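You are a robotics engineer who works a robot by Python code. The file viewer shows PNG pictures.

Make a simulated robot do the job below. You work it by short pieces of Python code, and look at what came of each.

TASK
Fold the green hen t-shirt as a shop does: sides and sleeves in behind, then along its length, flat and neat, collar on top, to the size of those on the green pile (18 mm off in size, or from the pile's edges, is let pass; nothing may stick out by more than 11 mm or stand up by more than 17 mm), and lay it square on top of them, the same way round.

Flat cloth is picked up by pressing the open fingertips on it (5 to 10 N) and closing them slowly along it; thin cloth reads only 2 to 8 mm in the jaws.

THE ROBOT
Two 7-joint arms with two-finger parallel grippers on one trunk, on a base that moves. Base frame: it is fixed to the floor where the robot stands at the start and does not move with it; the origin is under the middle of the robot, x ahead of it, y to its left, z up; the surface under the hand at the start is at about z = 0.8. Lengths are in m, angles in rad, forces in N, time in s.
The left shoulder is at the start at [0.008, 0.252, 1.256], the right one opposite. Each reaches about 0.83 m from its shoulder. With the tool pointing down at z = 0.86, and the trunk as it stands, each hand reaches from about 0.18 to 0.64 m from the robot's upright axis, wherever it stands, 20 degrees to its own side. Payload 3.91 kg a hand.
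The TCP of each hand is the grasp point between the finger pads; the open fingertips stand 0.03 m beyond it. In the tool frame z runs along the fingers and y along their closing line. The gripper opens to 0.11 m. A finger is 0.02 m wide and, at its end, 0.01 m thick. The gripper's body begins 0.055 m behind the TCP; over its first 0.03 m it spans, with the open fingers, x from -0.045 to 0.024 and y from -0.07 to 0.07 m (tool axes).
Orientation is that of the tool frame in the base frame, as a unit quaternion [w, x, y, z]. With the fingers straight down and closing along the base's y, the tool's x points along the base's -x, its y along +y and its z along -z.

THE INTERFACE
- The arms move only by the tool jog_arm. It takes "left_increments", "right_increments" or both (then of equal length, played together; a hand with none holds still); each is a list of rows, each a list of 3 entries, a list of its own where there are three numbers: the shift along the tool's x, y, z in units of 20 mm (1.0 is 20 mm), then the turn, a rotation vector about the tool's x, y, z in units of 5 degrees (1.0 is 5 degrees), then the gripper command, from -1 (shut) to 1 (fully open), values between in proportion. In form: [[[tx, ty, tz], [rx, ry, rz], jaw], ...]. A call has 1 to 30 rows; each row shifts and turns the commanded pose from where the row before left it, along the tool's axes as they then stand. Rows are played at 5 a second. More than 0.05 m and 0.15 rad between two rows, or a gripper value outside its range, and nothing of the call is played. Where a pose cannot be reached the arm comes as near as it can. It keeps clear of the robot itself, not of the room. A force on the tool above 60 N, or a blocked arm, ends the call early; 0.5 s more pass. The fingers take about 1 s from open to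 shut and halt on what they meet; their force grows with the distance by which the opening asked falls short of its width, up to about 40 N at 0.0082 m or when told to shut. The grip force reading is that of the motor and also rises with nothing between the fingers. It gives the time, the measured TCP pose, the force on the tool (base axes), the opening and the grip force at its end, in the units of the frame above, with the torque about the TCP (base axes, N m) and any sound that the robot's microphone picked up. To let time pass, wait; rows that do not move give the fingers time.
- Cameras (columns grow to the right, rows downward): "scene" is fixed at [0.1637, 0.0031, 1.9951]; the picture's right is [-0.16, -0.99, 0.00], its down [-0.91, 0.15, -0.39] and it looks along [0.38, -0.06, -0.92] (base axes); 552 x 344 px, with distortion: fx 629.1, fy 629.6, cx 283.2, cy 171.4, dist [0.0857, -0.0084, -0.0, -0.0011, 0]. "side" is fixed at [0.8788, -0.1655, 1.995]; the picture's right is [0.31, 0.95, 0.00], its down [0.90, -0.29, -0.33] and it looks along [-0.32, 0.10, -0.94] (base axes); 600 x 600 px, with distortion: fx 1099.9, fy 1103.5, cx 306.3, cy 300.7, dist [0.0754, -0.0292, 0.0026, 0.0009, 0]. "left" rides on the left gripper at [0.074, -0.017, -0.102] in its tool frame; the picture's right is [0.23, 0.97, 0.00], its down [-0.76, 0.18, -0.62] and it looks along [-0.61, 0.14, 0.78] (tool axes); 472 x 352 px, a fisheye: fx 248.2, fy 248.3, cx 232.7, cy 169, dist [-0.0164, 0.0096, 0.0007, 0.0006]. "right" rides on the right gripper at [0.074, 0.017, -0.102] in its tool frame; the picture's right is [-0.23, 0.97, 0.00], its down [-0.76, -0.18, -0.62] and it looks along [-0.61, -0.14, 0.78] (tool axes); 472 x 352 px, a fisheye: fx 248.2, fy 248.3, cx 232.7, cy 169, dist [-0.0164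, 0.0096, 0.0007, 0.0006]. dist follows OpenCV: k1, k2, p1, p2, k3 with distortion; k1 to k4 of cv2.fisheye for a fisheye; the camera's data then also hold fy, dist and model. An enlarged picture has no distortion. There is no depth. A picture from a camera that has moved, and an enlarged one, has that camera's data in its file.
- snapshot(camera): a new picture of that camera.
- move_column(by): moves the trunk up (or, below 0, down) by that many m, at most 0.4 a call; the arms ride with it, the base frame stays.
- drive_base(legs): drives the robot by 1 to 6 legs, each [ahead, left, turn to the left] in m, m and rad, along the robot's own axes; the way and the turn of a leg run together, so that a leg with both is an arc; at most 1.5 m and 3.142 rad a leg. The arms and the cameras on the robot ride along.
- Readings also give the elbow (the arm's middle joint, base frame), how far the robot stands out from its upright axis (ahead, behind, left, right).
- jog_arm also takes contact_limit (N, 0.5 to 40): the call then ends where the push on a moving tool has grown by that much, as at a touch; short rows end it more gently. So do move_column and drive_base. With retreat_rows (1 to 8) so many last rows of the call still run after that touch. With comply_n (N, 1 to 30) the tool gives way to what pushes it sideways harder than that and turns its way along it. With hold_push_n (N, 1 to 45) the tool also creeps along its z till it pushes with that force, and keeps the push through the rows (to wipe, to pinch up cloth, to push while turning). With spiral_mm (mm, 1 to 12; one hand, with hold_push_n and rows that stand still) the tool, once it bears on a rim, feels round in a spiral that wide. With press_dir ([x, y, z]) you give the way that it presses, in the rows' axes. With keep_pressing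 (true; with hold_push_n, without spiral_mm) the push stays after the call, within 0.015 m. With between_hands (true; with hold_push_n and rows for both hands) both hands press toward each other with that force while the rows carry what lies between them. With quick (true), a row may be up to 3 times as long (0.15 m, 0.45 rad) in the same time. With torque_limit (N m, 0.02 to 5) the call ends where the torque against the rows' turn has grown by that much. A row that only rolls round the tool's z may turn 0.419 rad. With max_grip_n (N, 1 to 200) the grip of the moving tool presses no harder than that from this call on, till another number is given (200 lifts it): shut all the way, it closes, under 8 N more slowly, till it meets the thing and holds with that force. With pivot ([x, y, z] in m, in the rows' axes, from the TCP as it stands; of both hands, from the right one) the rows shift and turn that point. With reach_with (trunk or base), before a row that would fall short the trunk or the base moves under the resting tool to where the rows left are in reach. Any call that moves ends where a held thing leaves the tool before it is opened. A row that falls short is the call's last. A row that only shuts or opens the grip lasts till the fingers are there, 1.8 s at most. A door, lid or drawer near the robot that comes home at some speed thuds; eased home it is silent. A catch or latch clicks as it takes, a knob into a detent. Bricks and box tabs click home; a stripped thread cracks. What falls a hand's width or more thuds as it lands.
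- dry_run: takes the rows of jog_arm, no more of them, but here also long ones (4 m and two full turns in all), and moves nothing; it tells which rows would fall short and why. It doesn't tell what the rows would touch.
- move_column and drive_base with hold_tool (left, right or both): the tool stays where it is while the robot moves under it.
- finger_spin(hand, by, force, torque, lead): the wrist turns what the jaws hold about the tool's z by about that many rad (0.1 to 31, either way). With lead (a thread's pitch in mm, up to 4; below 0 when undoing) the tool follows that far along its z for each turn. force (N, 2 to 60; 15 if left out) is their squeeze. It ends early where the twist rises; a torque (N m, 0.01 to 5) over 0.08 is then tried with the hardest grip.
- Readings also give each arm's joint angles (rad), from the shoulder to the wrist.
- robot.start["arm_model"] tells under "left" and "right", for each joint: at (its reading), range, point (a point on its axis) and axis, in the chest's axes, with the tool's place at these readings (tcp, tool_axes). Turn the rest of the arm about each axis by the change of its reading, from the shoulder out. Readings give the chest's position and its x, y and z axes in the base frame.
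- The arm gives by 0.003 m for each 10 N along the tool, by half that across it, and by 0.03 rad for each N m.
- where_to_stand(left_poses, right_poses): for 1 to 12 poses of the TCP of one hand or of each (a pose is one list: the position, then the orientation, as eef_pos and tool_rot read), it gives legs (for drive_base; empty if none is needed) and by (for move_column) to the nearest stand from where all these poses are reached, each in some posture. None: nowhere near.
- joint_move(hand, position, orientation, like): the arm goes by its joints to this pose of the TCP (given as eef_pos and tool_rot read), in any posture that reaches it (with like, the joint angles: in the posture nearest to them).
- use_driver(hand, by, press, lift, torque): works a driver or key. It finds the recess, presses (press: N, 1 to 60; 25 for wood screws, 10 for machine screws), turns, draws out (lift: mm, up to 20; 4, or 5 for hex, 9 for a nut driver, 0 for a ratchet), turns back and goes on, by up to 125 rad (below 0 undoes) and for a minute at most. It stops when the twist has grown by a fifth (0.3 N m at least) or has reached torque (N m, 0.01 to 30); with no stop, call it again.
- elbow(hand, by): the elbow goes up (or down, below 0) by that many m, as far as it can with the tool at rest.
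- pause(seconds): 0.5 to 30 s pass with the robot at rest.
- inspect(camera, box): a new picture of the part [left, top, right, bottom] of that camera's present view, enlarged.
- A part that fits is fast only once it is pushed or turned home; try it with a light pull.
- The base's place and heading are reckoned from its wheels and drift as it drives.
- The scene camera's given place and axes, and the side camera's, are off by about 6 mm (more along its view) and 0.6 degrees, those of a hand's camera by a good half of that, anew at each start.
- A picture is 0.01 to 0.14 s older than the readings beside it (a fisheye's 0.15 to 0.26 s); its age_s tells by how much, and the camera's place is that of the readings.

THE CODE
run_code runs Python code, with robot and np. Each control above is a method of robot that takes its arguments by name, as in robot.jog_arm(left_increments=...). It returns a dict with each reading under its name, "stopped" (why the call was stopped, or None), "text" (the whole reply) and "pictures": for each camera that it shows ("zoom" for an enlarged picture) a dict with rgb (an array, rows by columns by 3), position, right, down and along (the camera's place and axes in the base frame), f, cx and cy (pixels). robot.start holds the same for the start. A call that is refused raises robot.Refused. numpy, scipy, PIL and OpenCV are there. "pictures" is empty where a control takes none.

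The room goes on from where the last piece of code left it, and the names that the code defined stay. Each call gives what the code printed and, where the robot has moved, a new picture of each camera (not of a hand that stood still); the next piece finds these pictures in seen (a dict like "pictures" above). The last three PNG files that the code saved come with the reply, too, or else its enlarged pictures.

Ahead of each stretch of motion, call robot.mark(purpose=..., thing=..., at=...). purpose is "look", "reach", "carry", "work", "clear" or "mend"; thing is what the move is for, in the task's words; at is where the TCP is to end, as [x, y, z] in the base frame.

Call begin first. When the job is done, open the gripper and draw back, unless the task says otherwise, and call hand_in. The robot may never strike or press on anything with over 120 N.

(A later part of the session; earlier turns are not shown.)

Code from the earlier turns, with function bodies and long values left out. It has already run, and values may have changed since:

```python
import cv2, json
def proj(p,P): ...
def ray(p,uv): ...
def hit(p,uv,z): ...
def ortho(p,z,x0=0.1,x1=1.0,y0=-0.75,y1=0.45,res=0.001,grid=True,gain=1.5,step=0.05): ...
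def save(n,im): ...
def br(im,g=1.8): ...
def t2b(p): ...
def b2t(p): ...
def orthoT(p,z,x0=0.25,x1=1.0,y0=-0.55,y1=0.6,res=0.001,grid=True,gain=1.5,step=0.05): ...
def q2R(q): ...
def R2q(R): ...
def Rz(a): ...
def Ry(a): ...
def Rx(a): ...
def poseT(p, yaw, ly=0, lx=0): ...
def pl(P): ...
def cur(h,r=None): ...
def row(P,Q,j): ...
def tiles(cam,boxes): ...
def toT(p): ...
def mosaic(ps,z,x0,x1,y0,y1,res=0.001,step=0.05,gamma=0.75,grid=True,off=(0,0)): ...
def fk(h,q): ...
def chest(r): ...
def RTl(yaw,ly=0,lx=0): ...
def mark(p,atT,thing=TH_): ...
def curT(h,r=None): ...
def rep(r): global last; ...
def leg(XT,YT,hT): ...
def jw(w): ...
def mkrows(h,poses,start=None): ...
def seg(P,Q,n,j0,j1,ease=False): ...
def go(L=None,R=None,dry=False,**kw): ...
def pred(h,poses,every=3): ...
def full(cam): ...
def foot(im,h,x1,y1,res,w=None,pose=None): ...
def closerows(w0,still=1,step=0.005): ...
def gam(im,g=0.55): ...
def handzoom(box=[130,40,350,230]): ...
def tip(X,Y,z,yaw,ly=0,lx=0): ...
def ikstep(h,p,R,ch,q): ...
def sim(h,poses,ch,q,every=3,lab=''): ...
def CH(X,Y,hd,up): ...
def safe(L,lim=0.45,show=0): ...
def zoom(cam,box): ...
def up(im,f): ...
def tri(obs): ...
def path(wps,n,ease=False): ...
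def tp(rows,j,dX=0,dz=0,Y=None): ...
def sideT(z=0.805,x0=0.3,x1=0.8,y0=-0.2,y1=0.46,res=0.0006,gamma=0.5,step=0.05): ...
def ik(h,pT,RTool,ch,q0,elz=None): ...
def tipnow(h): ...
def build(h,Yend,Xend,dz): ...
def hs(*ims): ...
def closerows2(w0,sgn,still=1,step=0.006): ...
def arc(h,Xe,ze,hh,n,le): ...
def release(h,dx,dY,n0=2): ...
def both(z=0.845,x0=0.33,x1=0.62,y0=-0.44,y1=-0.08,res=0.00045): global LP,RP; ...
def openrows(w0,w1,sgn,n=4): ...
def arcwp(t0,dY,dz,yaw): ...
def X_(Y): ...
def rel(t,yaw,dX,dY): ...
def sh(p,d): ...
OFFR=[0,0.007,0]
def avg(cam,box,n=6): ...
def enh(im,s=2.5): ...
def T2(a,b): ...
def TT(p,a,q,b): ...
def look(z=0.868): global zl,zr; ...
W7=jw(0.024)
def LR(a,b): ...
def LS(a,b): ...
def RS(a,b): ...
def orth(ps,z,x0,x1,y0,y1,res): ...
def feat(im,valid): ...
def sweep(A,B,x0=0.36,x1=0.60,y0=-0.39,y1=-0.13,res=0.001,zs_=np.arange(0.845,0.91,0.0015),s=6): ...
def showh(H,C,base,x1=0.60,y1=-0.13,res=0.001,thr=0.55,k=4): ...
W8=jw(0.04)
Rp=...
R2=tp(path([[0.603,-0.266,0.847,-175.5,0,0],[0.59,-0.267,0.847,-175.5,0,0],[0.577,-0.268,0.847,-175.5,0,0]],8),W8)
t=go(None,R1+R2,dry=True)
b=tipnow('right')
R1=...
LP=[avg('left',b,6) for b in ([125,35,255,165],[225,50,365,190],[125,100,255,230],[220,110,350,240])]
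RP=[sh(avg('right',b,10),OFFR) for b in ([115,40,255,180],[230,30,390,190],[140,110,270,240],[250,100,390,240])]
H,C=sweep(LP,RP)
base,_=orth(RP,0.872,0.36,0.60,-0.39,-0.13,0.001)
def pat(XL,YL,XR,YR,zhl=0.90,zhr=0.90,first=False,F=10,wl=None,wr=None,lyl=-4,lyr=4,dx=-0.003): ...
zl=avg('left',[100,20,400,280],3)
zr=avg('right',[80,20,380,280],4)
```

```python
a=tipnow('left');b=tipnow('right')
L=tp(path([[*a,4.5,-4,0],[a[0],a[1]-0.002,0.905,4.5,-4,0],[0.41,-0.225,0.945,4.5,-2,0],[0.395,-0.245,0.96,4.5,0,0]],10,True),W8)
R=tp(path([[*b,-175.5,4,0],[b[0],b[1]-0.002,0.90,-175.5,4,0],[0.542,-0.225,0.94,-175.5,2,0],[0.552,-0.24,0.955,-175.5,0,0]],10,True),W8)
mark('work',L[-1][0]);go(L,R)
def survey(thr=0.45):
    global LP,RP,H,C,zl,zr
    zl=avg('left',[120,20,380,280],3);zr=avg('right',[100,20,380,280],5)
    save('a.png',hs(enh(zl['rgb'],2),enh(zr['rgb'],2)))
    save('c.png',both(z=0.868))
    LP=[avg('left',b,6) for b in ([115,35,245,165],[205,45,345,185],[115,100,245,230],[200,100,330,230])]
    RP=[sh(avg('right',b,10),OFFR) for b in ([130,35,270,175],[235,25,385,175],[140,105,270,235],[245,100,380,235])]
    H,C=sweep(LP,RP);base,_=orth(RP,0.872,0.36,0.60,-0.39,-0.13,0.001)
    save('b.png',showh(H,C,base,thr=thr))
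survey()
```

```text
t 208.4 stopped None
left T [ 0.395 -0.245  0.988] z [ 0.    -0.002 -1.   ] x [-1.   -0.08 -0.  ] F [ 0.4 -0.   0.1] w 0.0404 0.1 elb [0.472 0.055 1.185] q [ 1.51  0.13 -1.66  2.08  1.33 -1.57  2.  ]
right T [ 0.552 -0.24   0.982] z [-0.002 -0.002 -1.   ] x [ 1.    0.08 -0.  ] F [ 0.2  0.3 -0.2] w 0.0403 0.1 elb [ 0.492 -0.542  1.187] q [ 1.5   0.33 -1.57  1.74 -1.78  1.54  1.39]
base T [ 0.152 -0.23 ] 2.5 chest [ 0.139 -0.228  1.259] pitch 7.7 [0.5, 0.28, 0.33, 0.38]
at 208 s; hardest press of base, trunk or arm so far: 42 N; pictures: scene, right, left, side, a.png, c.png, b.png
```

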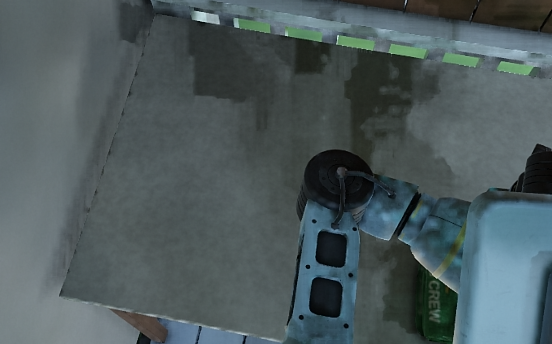

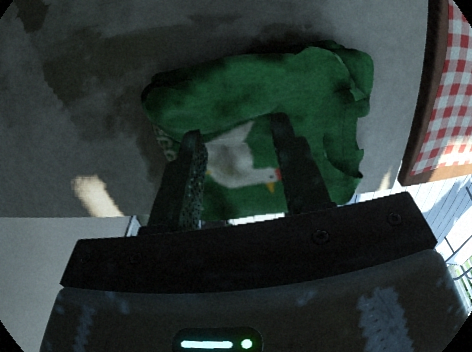

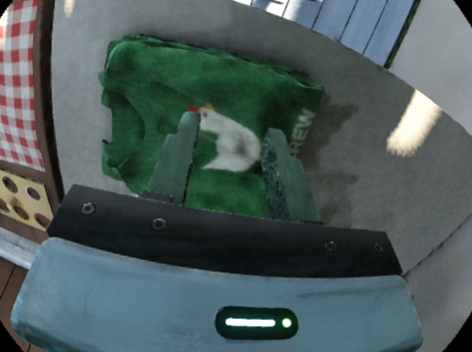

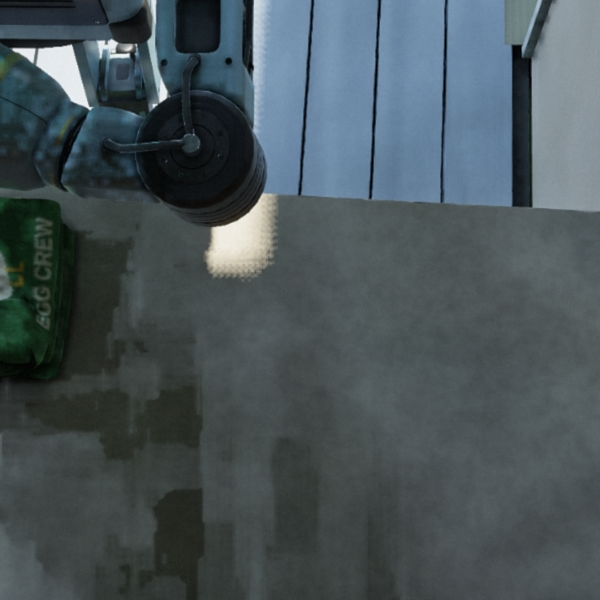

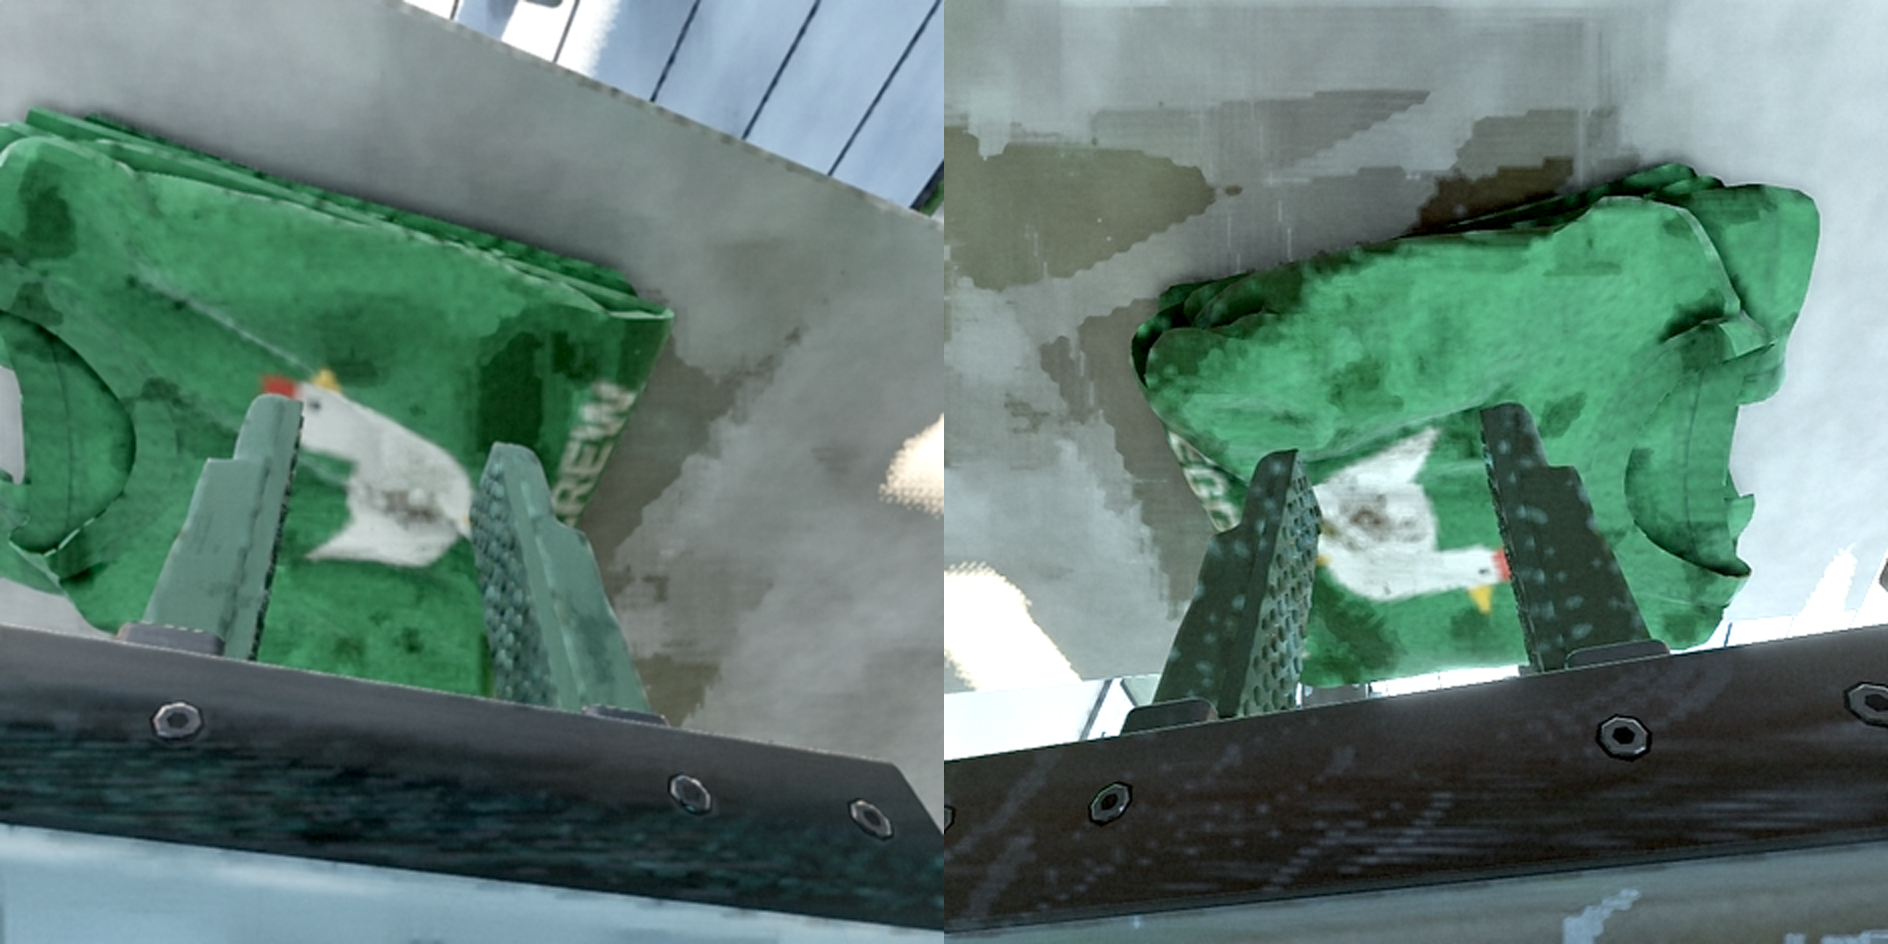

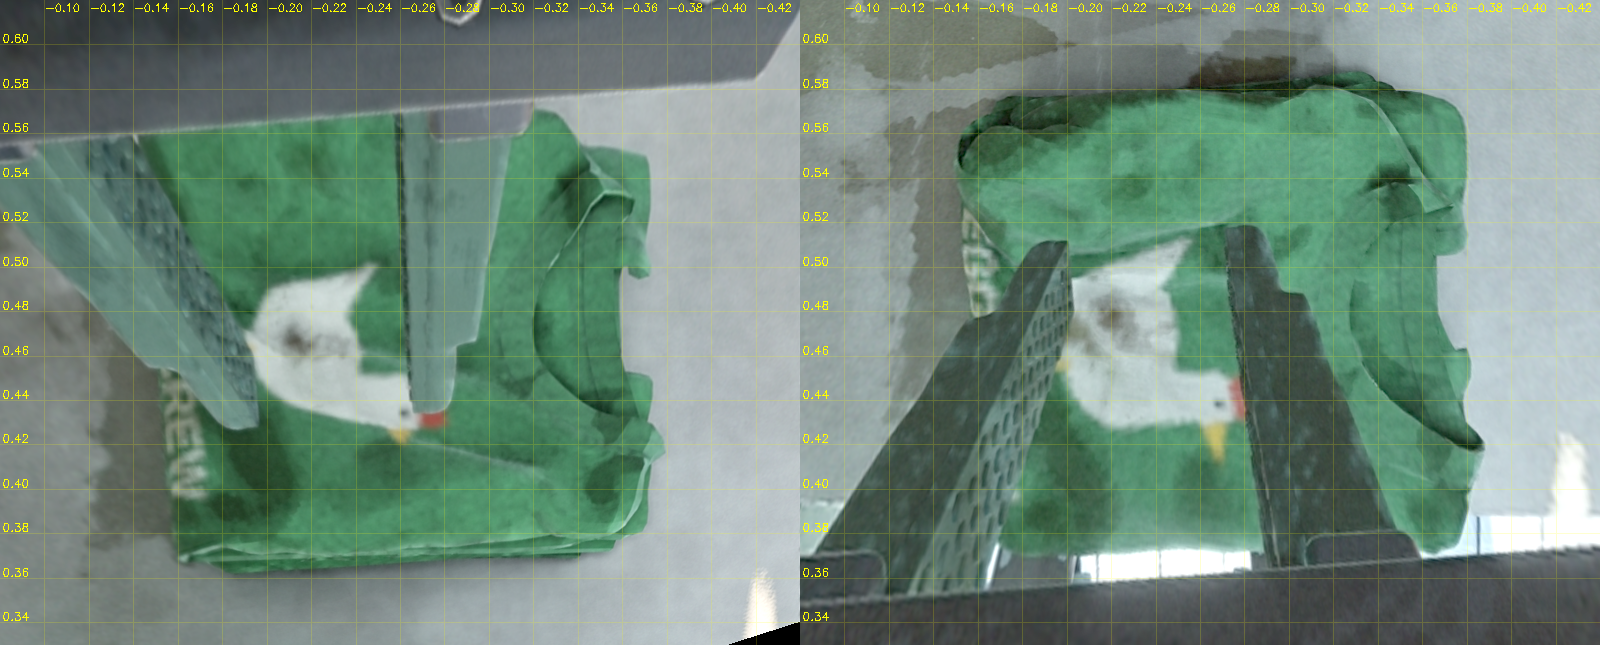

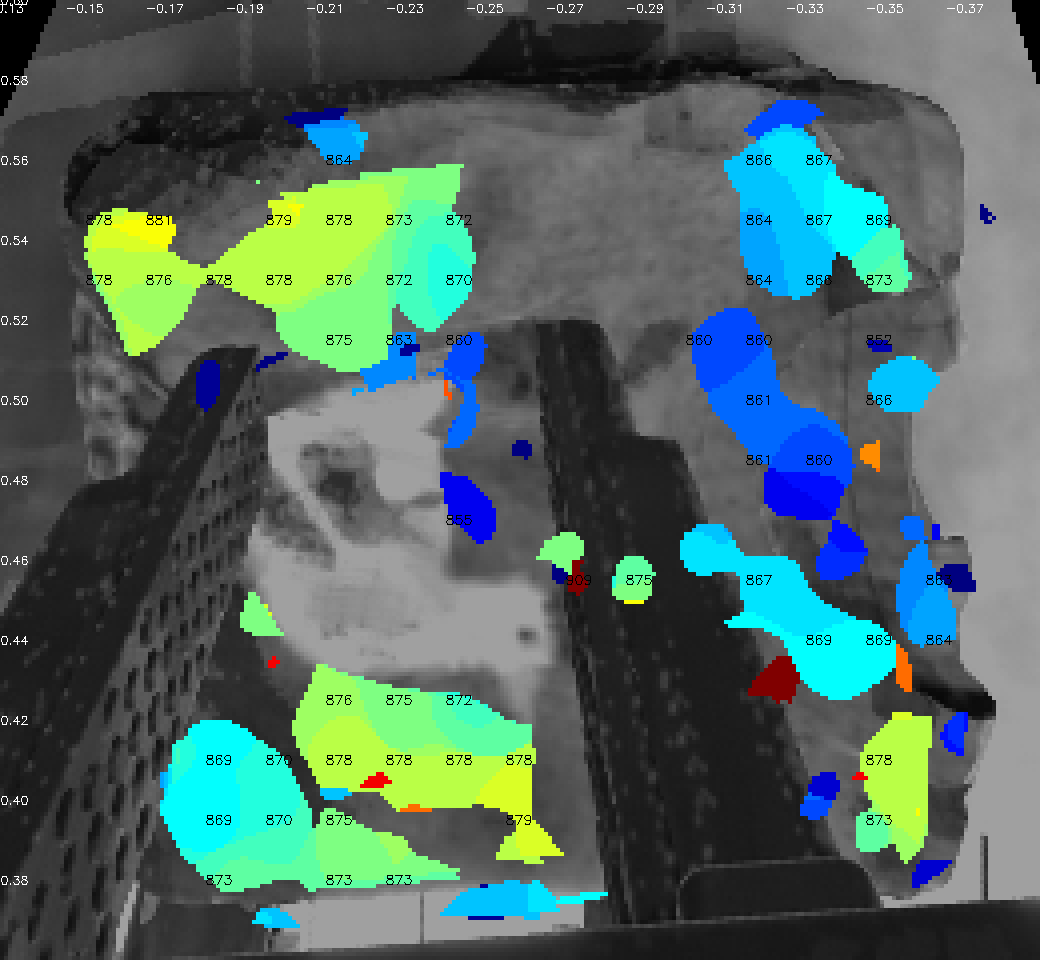

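```python
pat(0.404,-0.236,0.549,-0.190,first=True,lyl=0,lyr=0,dx=-0.002)
zl=avg('left',[100,20,400,280],3);zr=avg('right',[80,20,380,280],4)
save('a.png',hs(enh(zl['rgb'],2),enh(zr['rgb'],2)))
```

```text
DRY: every row is in reach
t 210.9 stopped None
left T [ 0.402 -0.236  0.894] z [-0.002  0.008 -1.   ] x [-1.   -0.08  0.  ] F [ 0.7 -0.1  1.1] w 0.0404 0.0 elb [0.457 0.062 1.139] q [ 1.37  0.15 -1.83  1.97  1.14 -1.44  1.92]
right T [ 0.547 -0.19   0.891] z [ 0.001 -0.006 -1.   ] x [1.   0.07 0.  ] F [0.5 0.2 1.2] w 0.0403 0.1 elb [ 0.483 -0.486  1.139] q [ 1.36  0.16 -1.66  1.52 -1.92  1.42  1.38]
base T [ 0.152 -0.23 ] 2.5 chest [ 0.139 -0.228  1.259] pitch 7.7 [0.5, 0.28, 0.34, 0.33]
t 212.7 stopped None
left T [ 0.402 -0.236  0.885] z [ 0.001  0.006 -1.   ] x [-1.   -0.08 -0.  ] F [1.5 0.9 6.5] w 0.0403 0.2 elb [0.455 0.061 1.133] q [ 1.36  0.15 -1.84  1.95  1.13 -1.43  1.91]
right T [ 0.547 -0.19   0.883] z [ 0.002 -0.002 -1.   ] x [1.   0.07 0.  ] F [ 1.7 -0.8  8.9] w 0.0403 0.2 elb [ 0.482 -0.485  1.135] q [ 1.35  0.15 -1.67  1.5  -1.92  1.4   1.38]
base T [ 0.152 -0.23 ] 2.5 chest [ 0.138 -0.228  1.259] pitch 7.7 [0.5, 0.28, 0.34, 0.33]
[ 0.402 -0.236  0.855] [ 0.547 -0.19   0.853]
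at 213 s; hardest press of base, trunk or arm so far: 42 N; pictures: scene, right, left, side, a.png
```

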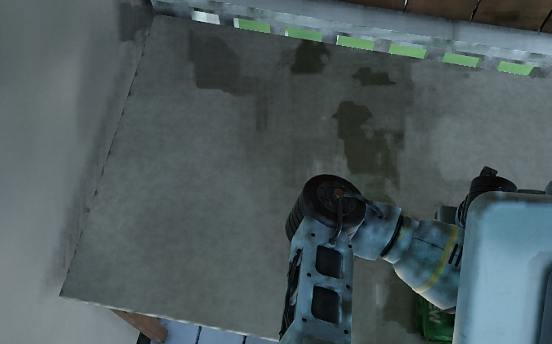

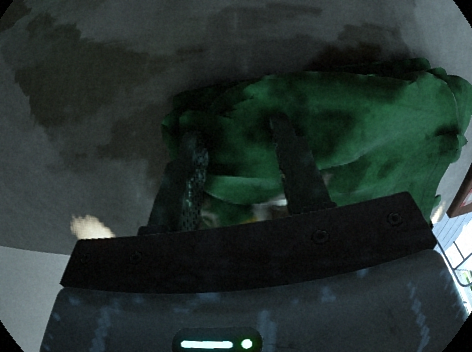

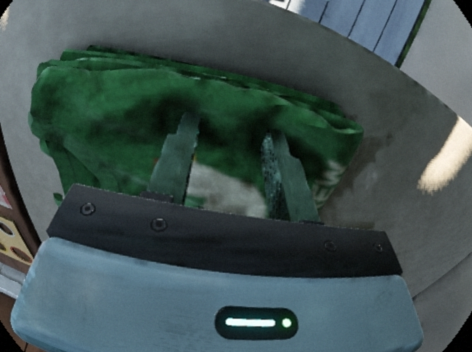

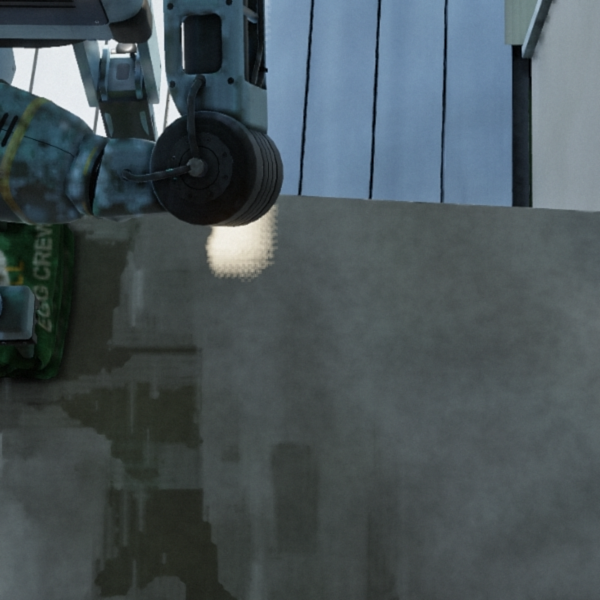

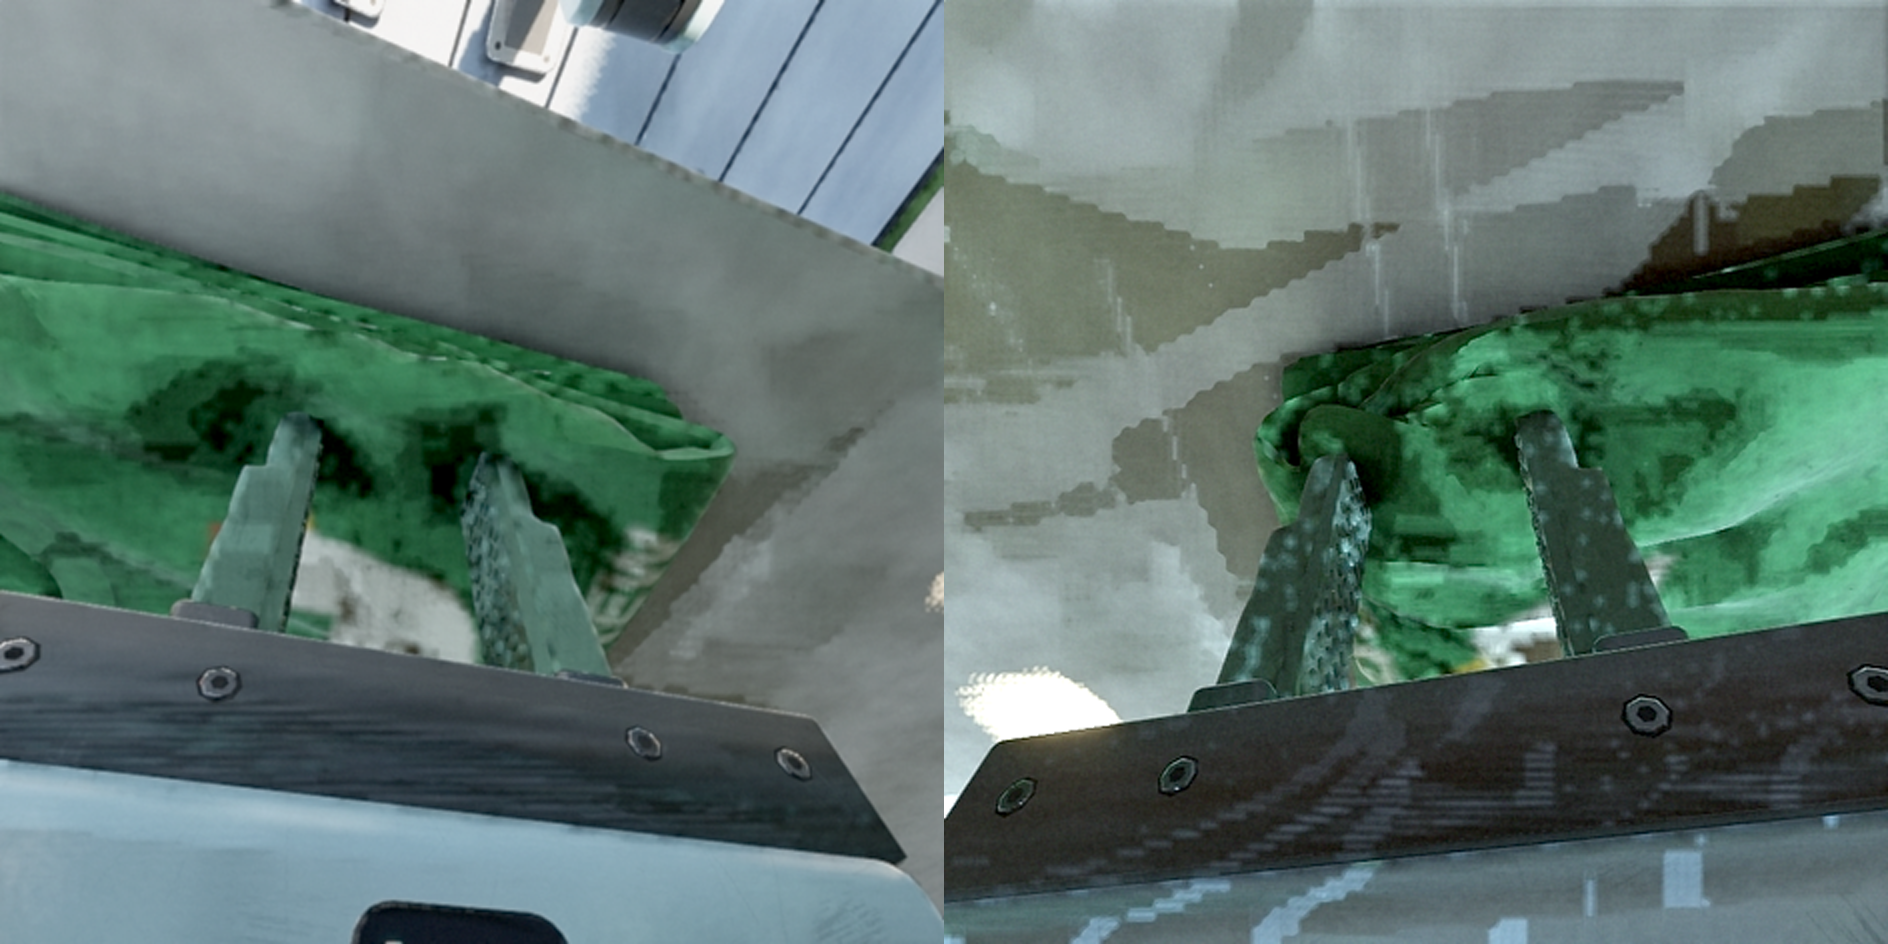

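```python
a=tipnow('left');b=tipnow('right')
L=tp(path([[*a,4.5,0,0],[a[0],a[1]-0.002,0.905,4.5,0,0],[0.399,-0.245,0.945,4.5,0,0],[0.395,-0.26,0.96,4.5,0,0]],10,True),W8)
R=tp(path([[*b,-175.5,0,0],[b[0],b[1]-0.002,0.90,-175.5,0,0],[0.55,-0.225,0.942,-175.5,0,0],[0.552,-0.26,0.955,-175.5,0,0]],10,True),W8)
mark('work',L[-1][0]);go(L,R)
survey()
```

```text
t 215.4 stopped None
left T [ 0.395 -0.26   0.988] z [-0.008 -0.002 -1.   ] x [-1.   -0.08  0.01] F [0.5 0.1 0.1] w 0.0404 0.0 elb [0.472 0.04  1.183] q [ 1.5   0.09 -1.66  2.04  1.34 -1.57  1.99]
right T [ 0.553 -0.261  0.982] z [-0.     0.002 -1.   ] x [ 1.    0.08 -0.  ] F [ 0.4 -0.3 -0.2] w 0.0403 0.0 elb [ 0.487 -0.562  1.185] q [ 1.49  0.39 -1.56  1.79 -1.79  1.55  1.37]
base T [ 0.152 -0.23 ] 2.5 chest [ 0.139 -0.228  1.259] pitch 7.8 [0.5, 0.28, 0.32, 0.4]
at 215 s; hardest press of base, trunk or arm so far: 42 N; pictures: scene, right, left, side, a.png, c.png, b.png
```

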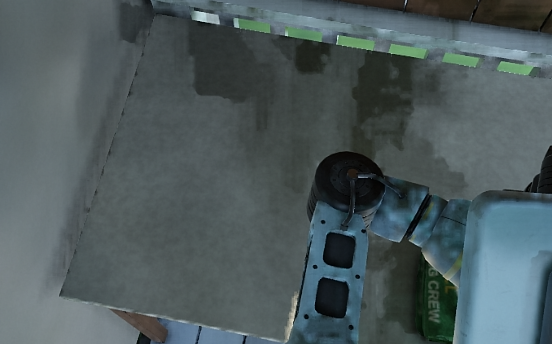

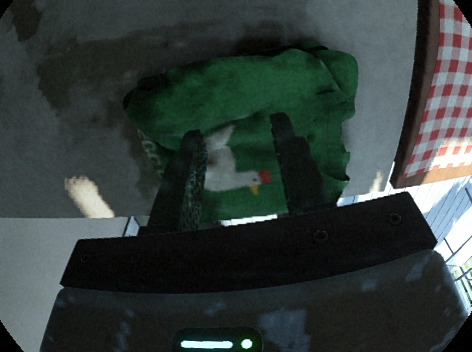

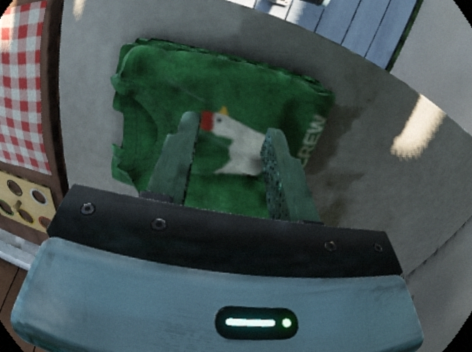

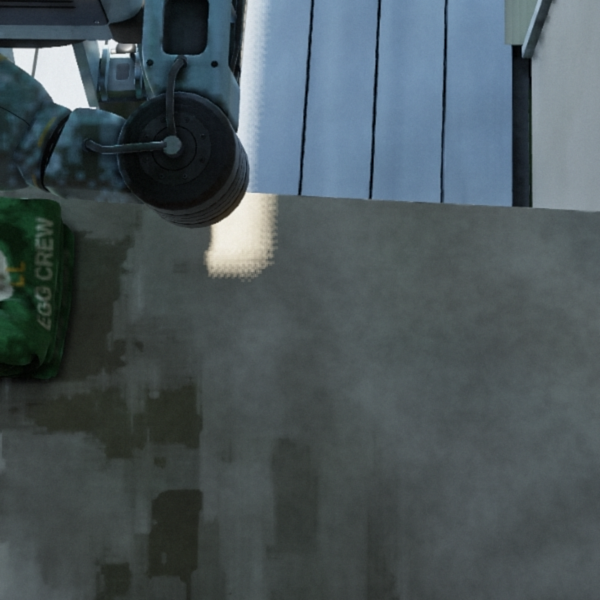

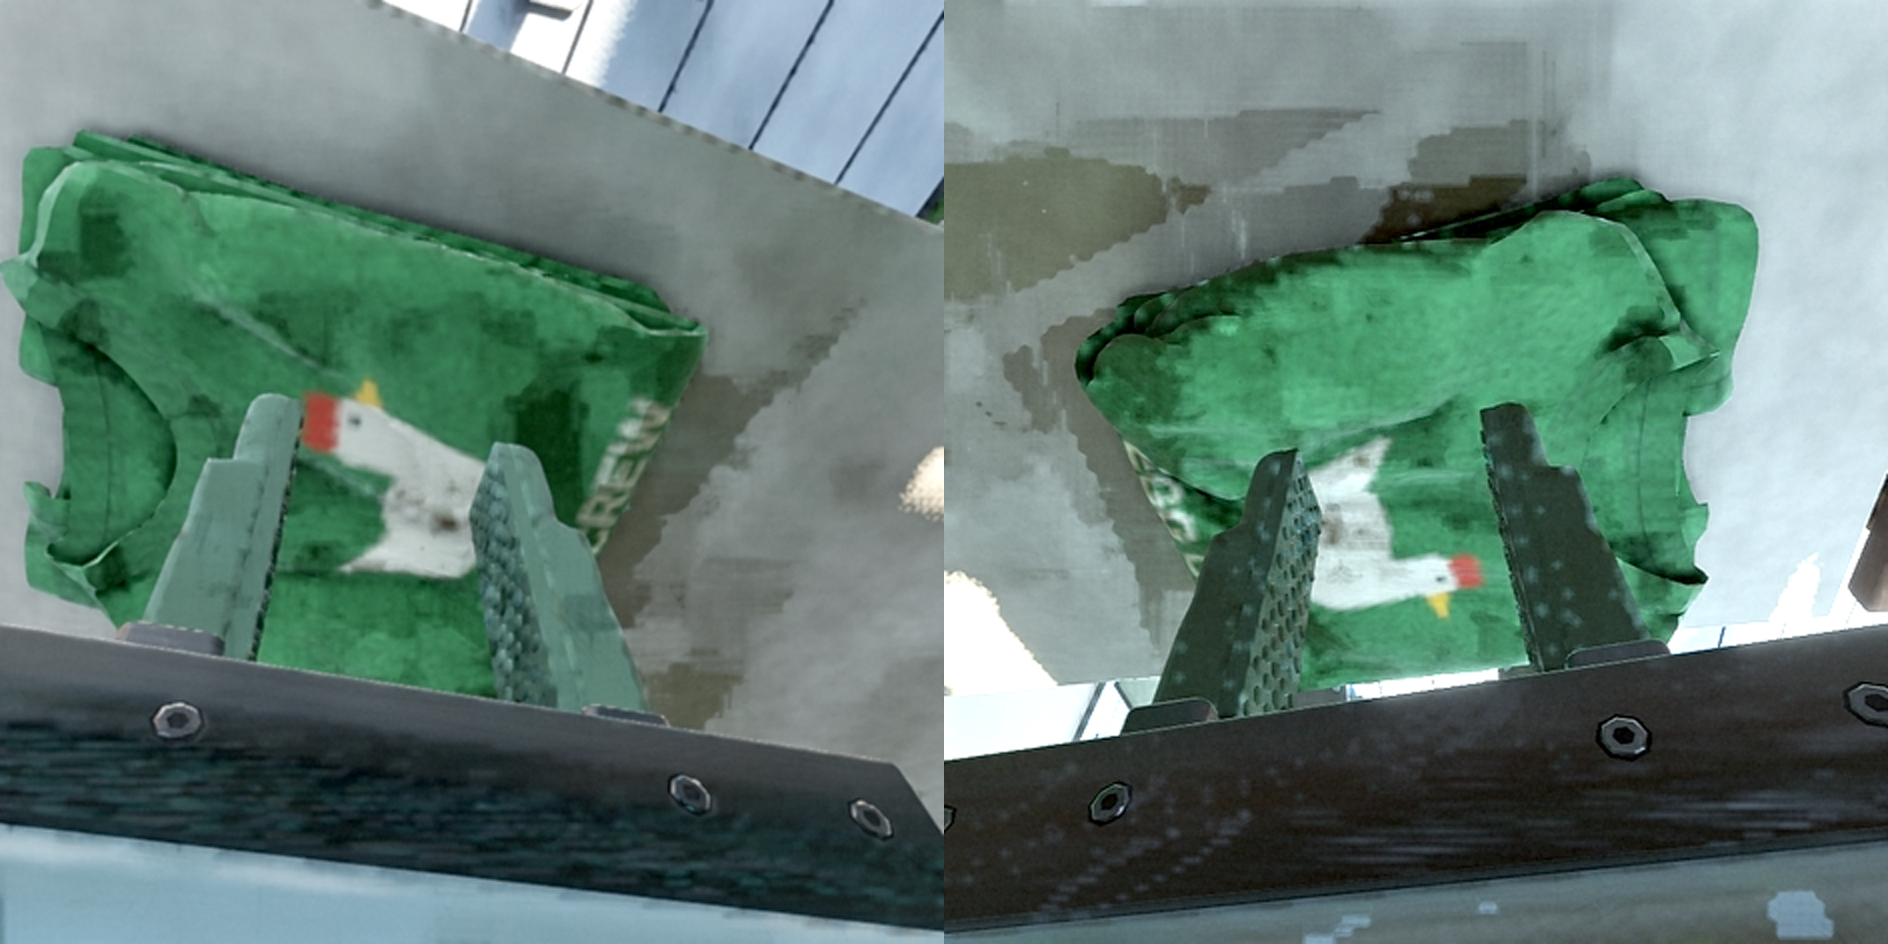

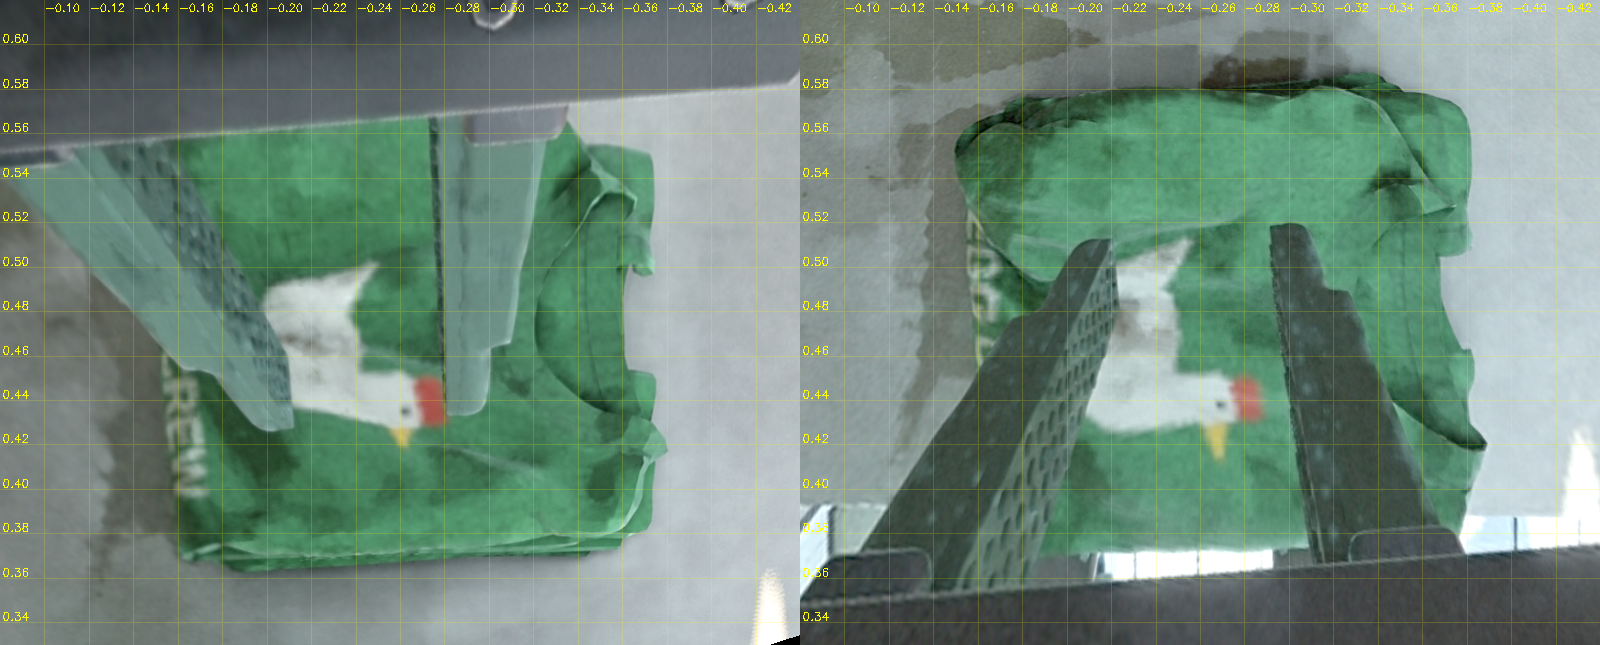

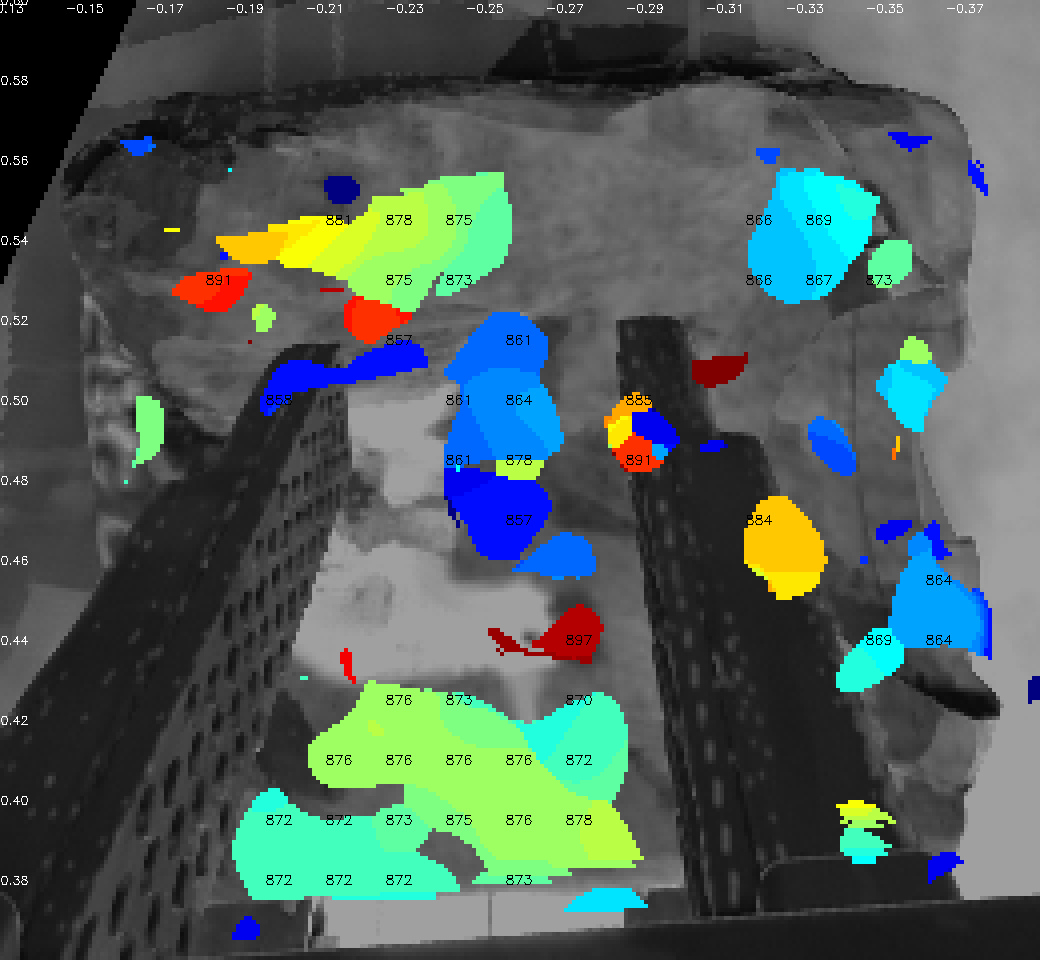

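```python
SP=[sh(avg('side',b,6),[0,-0.006,0]) for b in ([0,190,110,300],[0,275,110,385])]
RP2=[sh(avg('right',b,12),OFFR) for b in ([115,55,215,155],[125,105,225,205])]
kw=dict(x0=0.46,x1=0.59,y0=-0.22,y1=-0.13,res=0.0005,s=9)
H1,C1=sweep(SP,RP2,**kw);b1,_=orth(SP,0.878,0.46,0.59,-0.22,-0.13,0.0005)
H2,C2=sweep(SP,LP,**kw);H3,C3=sweep(LP,RP2,**kw);b3,_=orth(RP2,0.878,0.46,0.59,-0.22,-0.13,0.0005)
save('a.png',np.hstack([showh(h,c,b,x1=0.59,y1=-0.13,res=0.0005,thr=0.4,k=3) for h,c,b in((H1,C1,b1),(H2,C2,b1),(H3,C3,b3))]))
save('b.png',np.hstack([enh(SP[1]['rgb'],1.5),cv2.resize(enh(RP2[0]['rgb'],2),(900,900))]))
```

```text
at 215 s; hardest press of base, trunk or arm so far: 42 N; pictures: a.png, b.png
```

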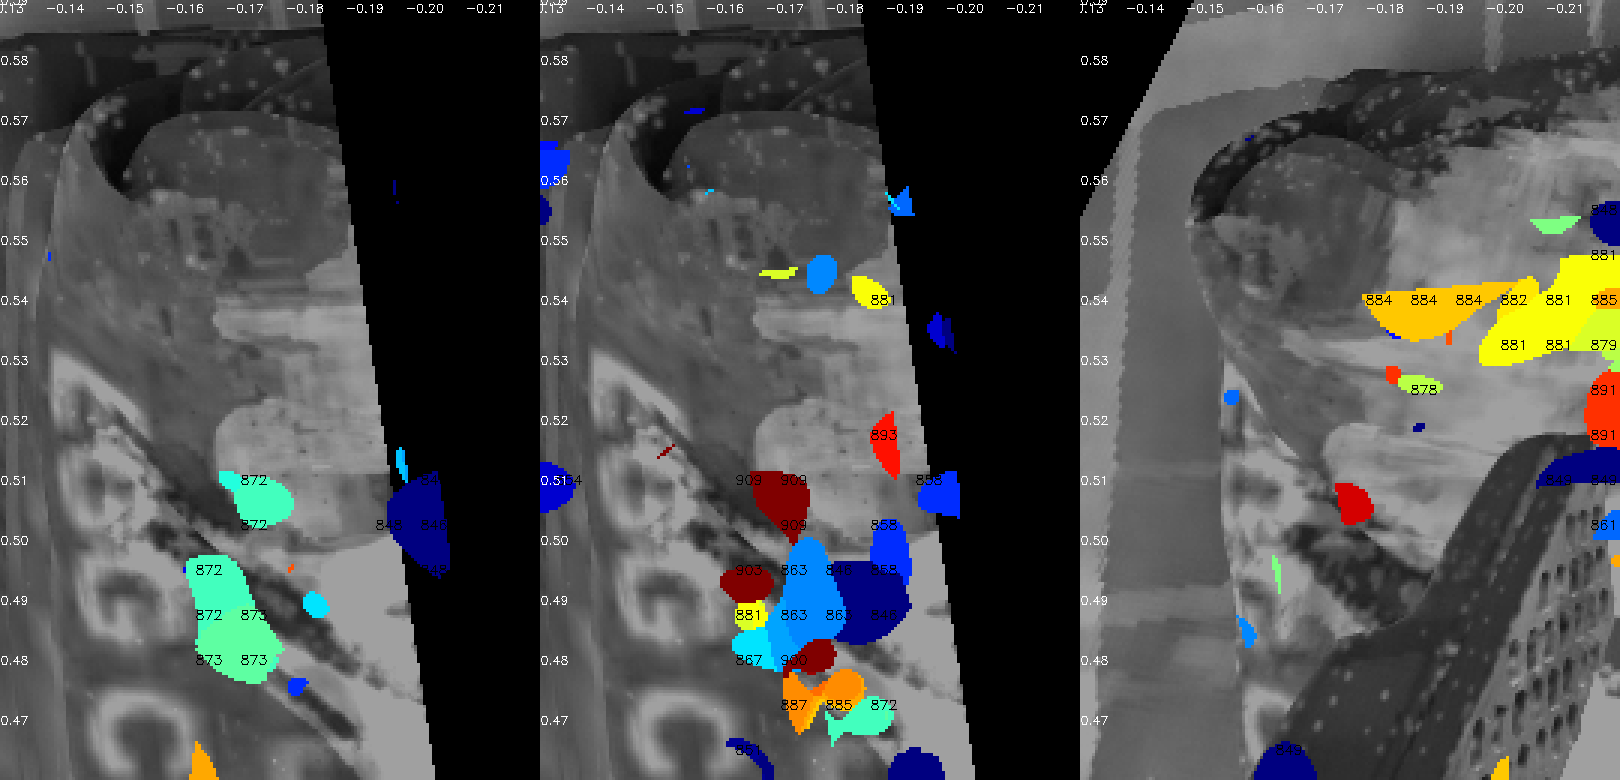

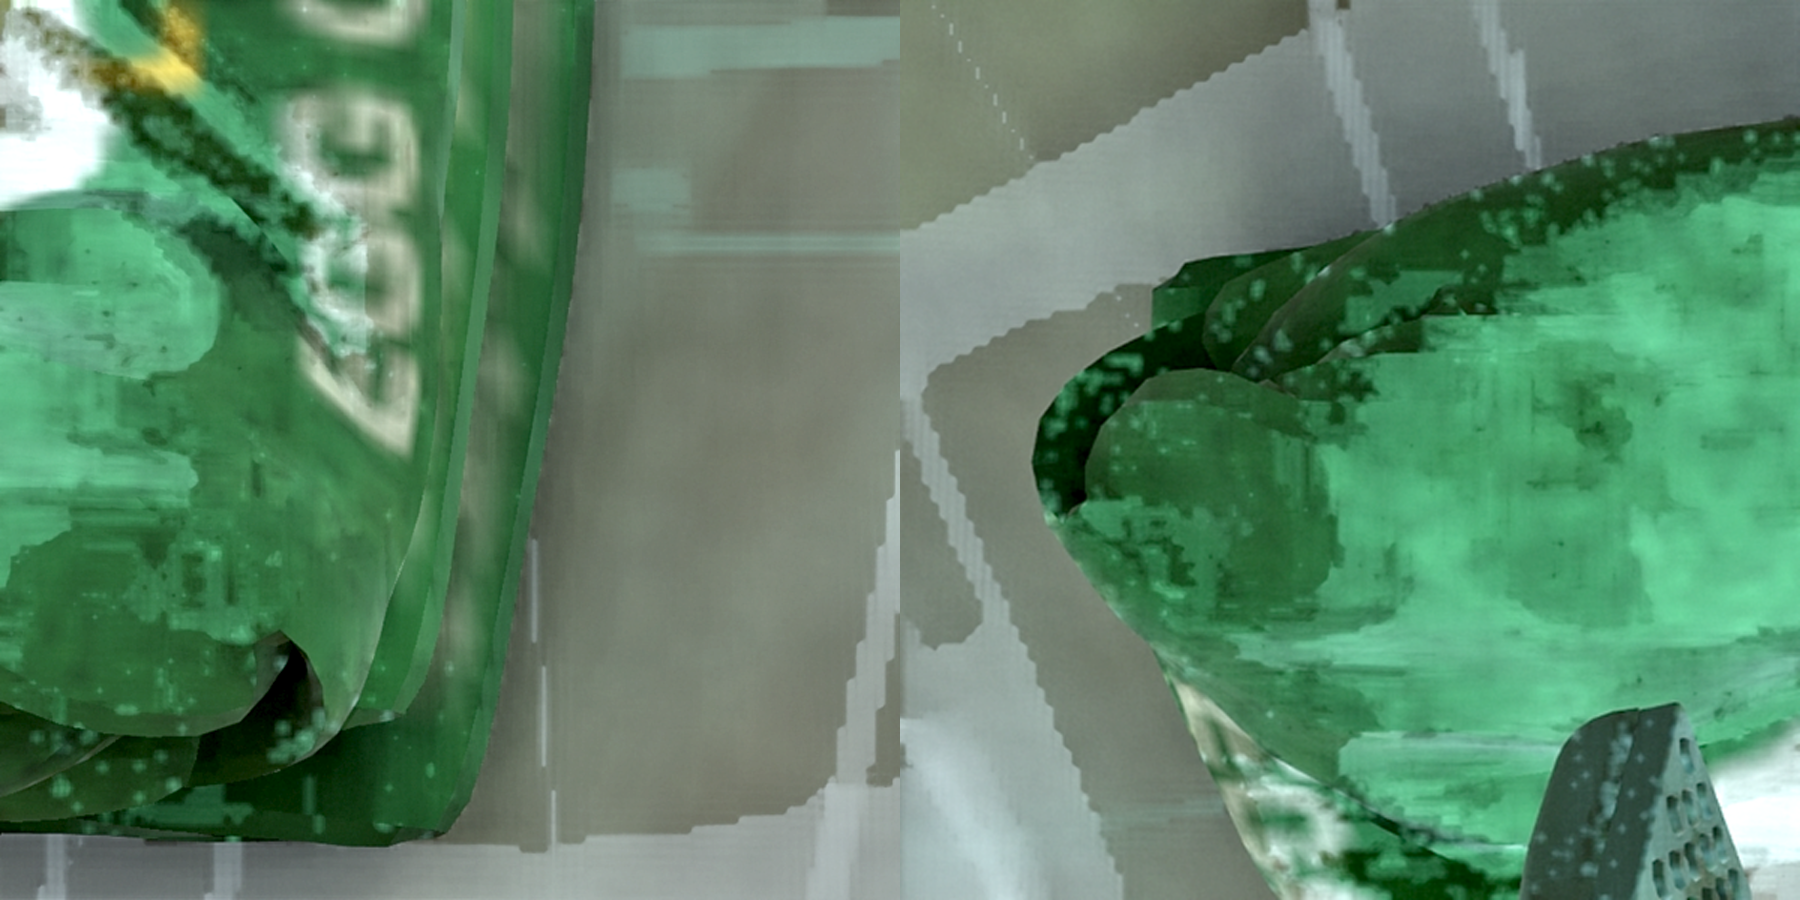

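```python
b=tipnow('right');W9=jw(0.030)
Rp=path([[*b,-175.5,0,0],[0.545,-0.185,0.93,-175.5,0,-10],[0.541,-0.157,0.89,-175.5,0,-17],[0.541,-0.159,0.853,-175.5,0,-17]],12,True)
R1=[(*tip(*r_),j) for r_,j in zip(Rp,list(np.linspace(W8,W9,4))+[W9]*8)]
t=go(None,R1,dry=True)
hem0=avg('left',[105,130,185,210],6)
if t.startswith('every'):
    mark('reach',R1[-1][0]);go(None,R1);print(tipnow('right'))
    zr=avg('right',[140,40,330,230],5);save('a.png',enh(zr['rgb'],2.3))
    save('c.png',enh(hem0['rgb'],1.5))
```

```text
DRY: every row is in reach
t 218.8 stopped None
left T [ 0.396 -0.26   0.988] z [-0.007 -0.004 -1.   ] x [-1.   -0.08  0.01] F [ 0.8 -0.1  0.2] w 0.0404 0.0 elb [0.472 0.04  1.184] q [ 1.5   0.09 -1.66  2.04  1.34 -1.57  1.99]
right T [ 0.541 -0.151  0.883] z [ 0.001 -0.288 -0.958] x [ 1.    0.08 -0.02] F [0.3 0.4 1.3] w 0.0303 0.3 elb [ 0.461 -0.391  1.115] q [ 1.26 -0.13 -1.58  1.18 -2.05  1.74  1.31]
base T [ 0.152 -0.23 ] 2.5 chest [ 0.139 -0.228  1.259] pitch 7.7 [0.49, 0.28, 0.32, 0.31]
[ 0.541 -0.16   0.854]
at 220 s; hardest press of base, trunk or arm so far: 42 N; pictures: scene, right, side, a.png, c.png
```

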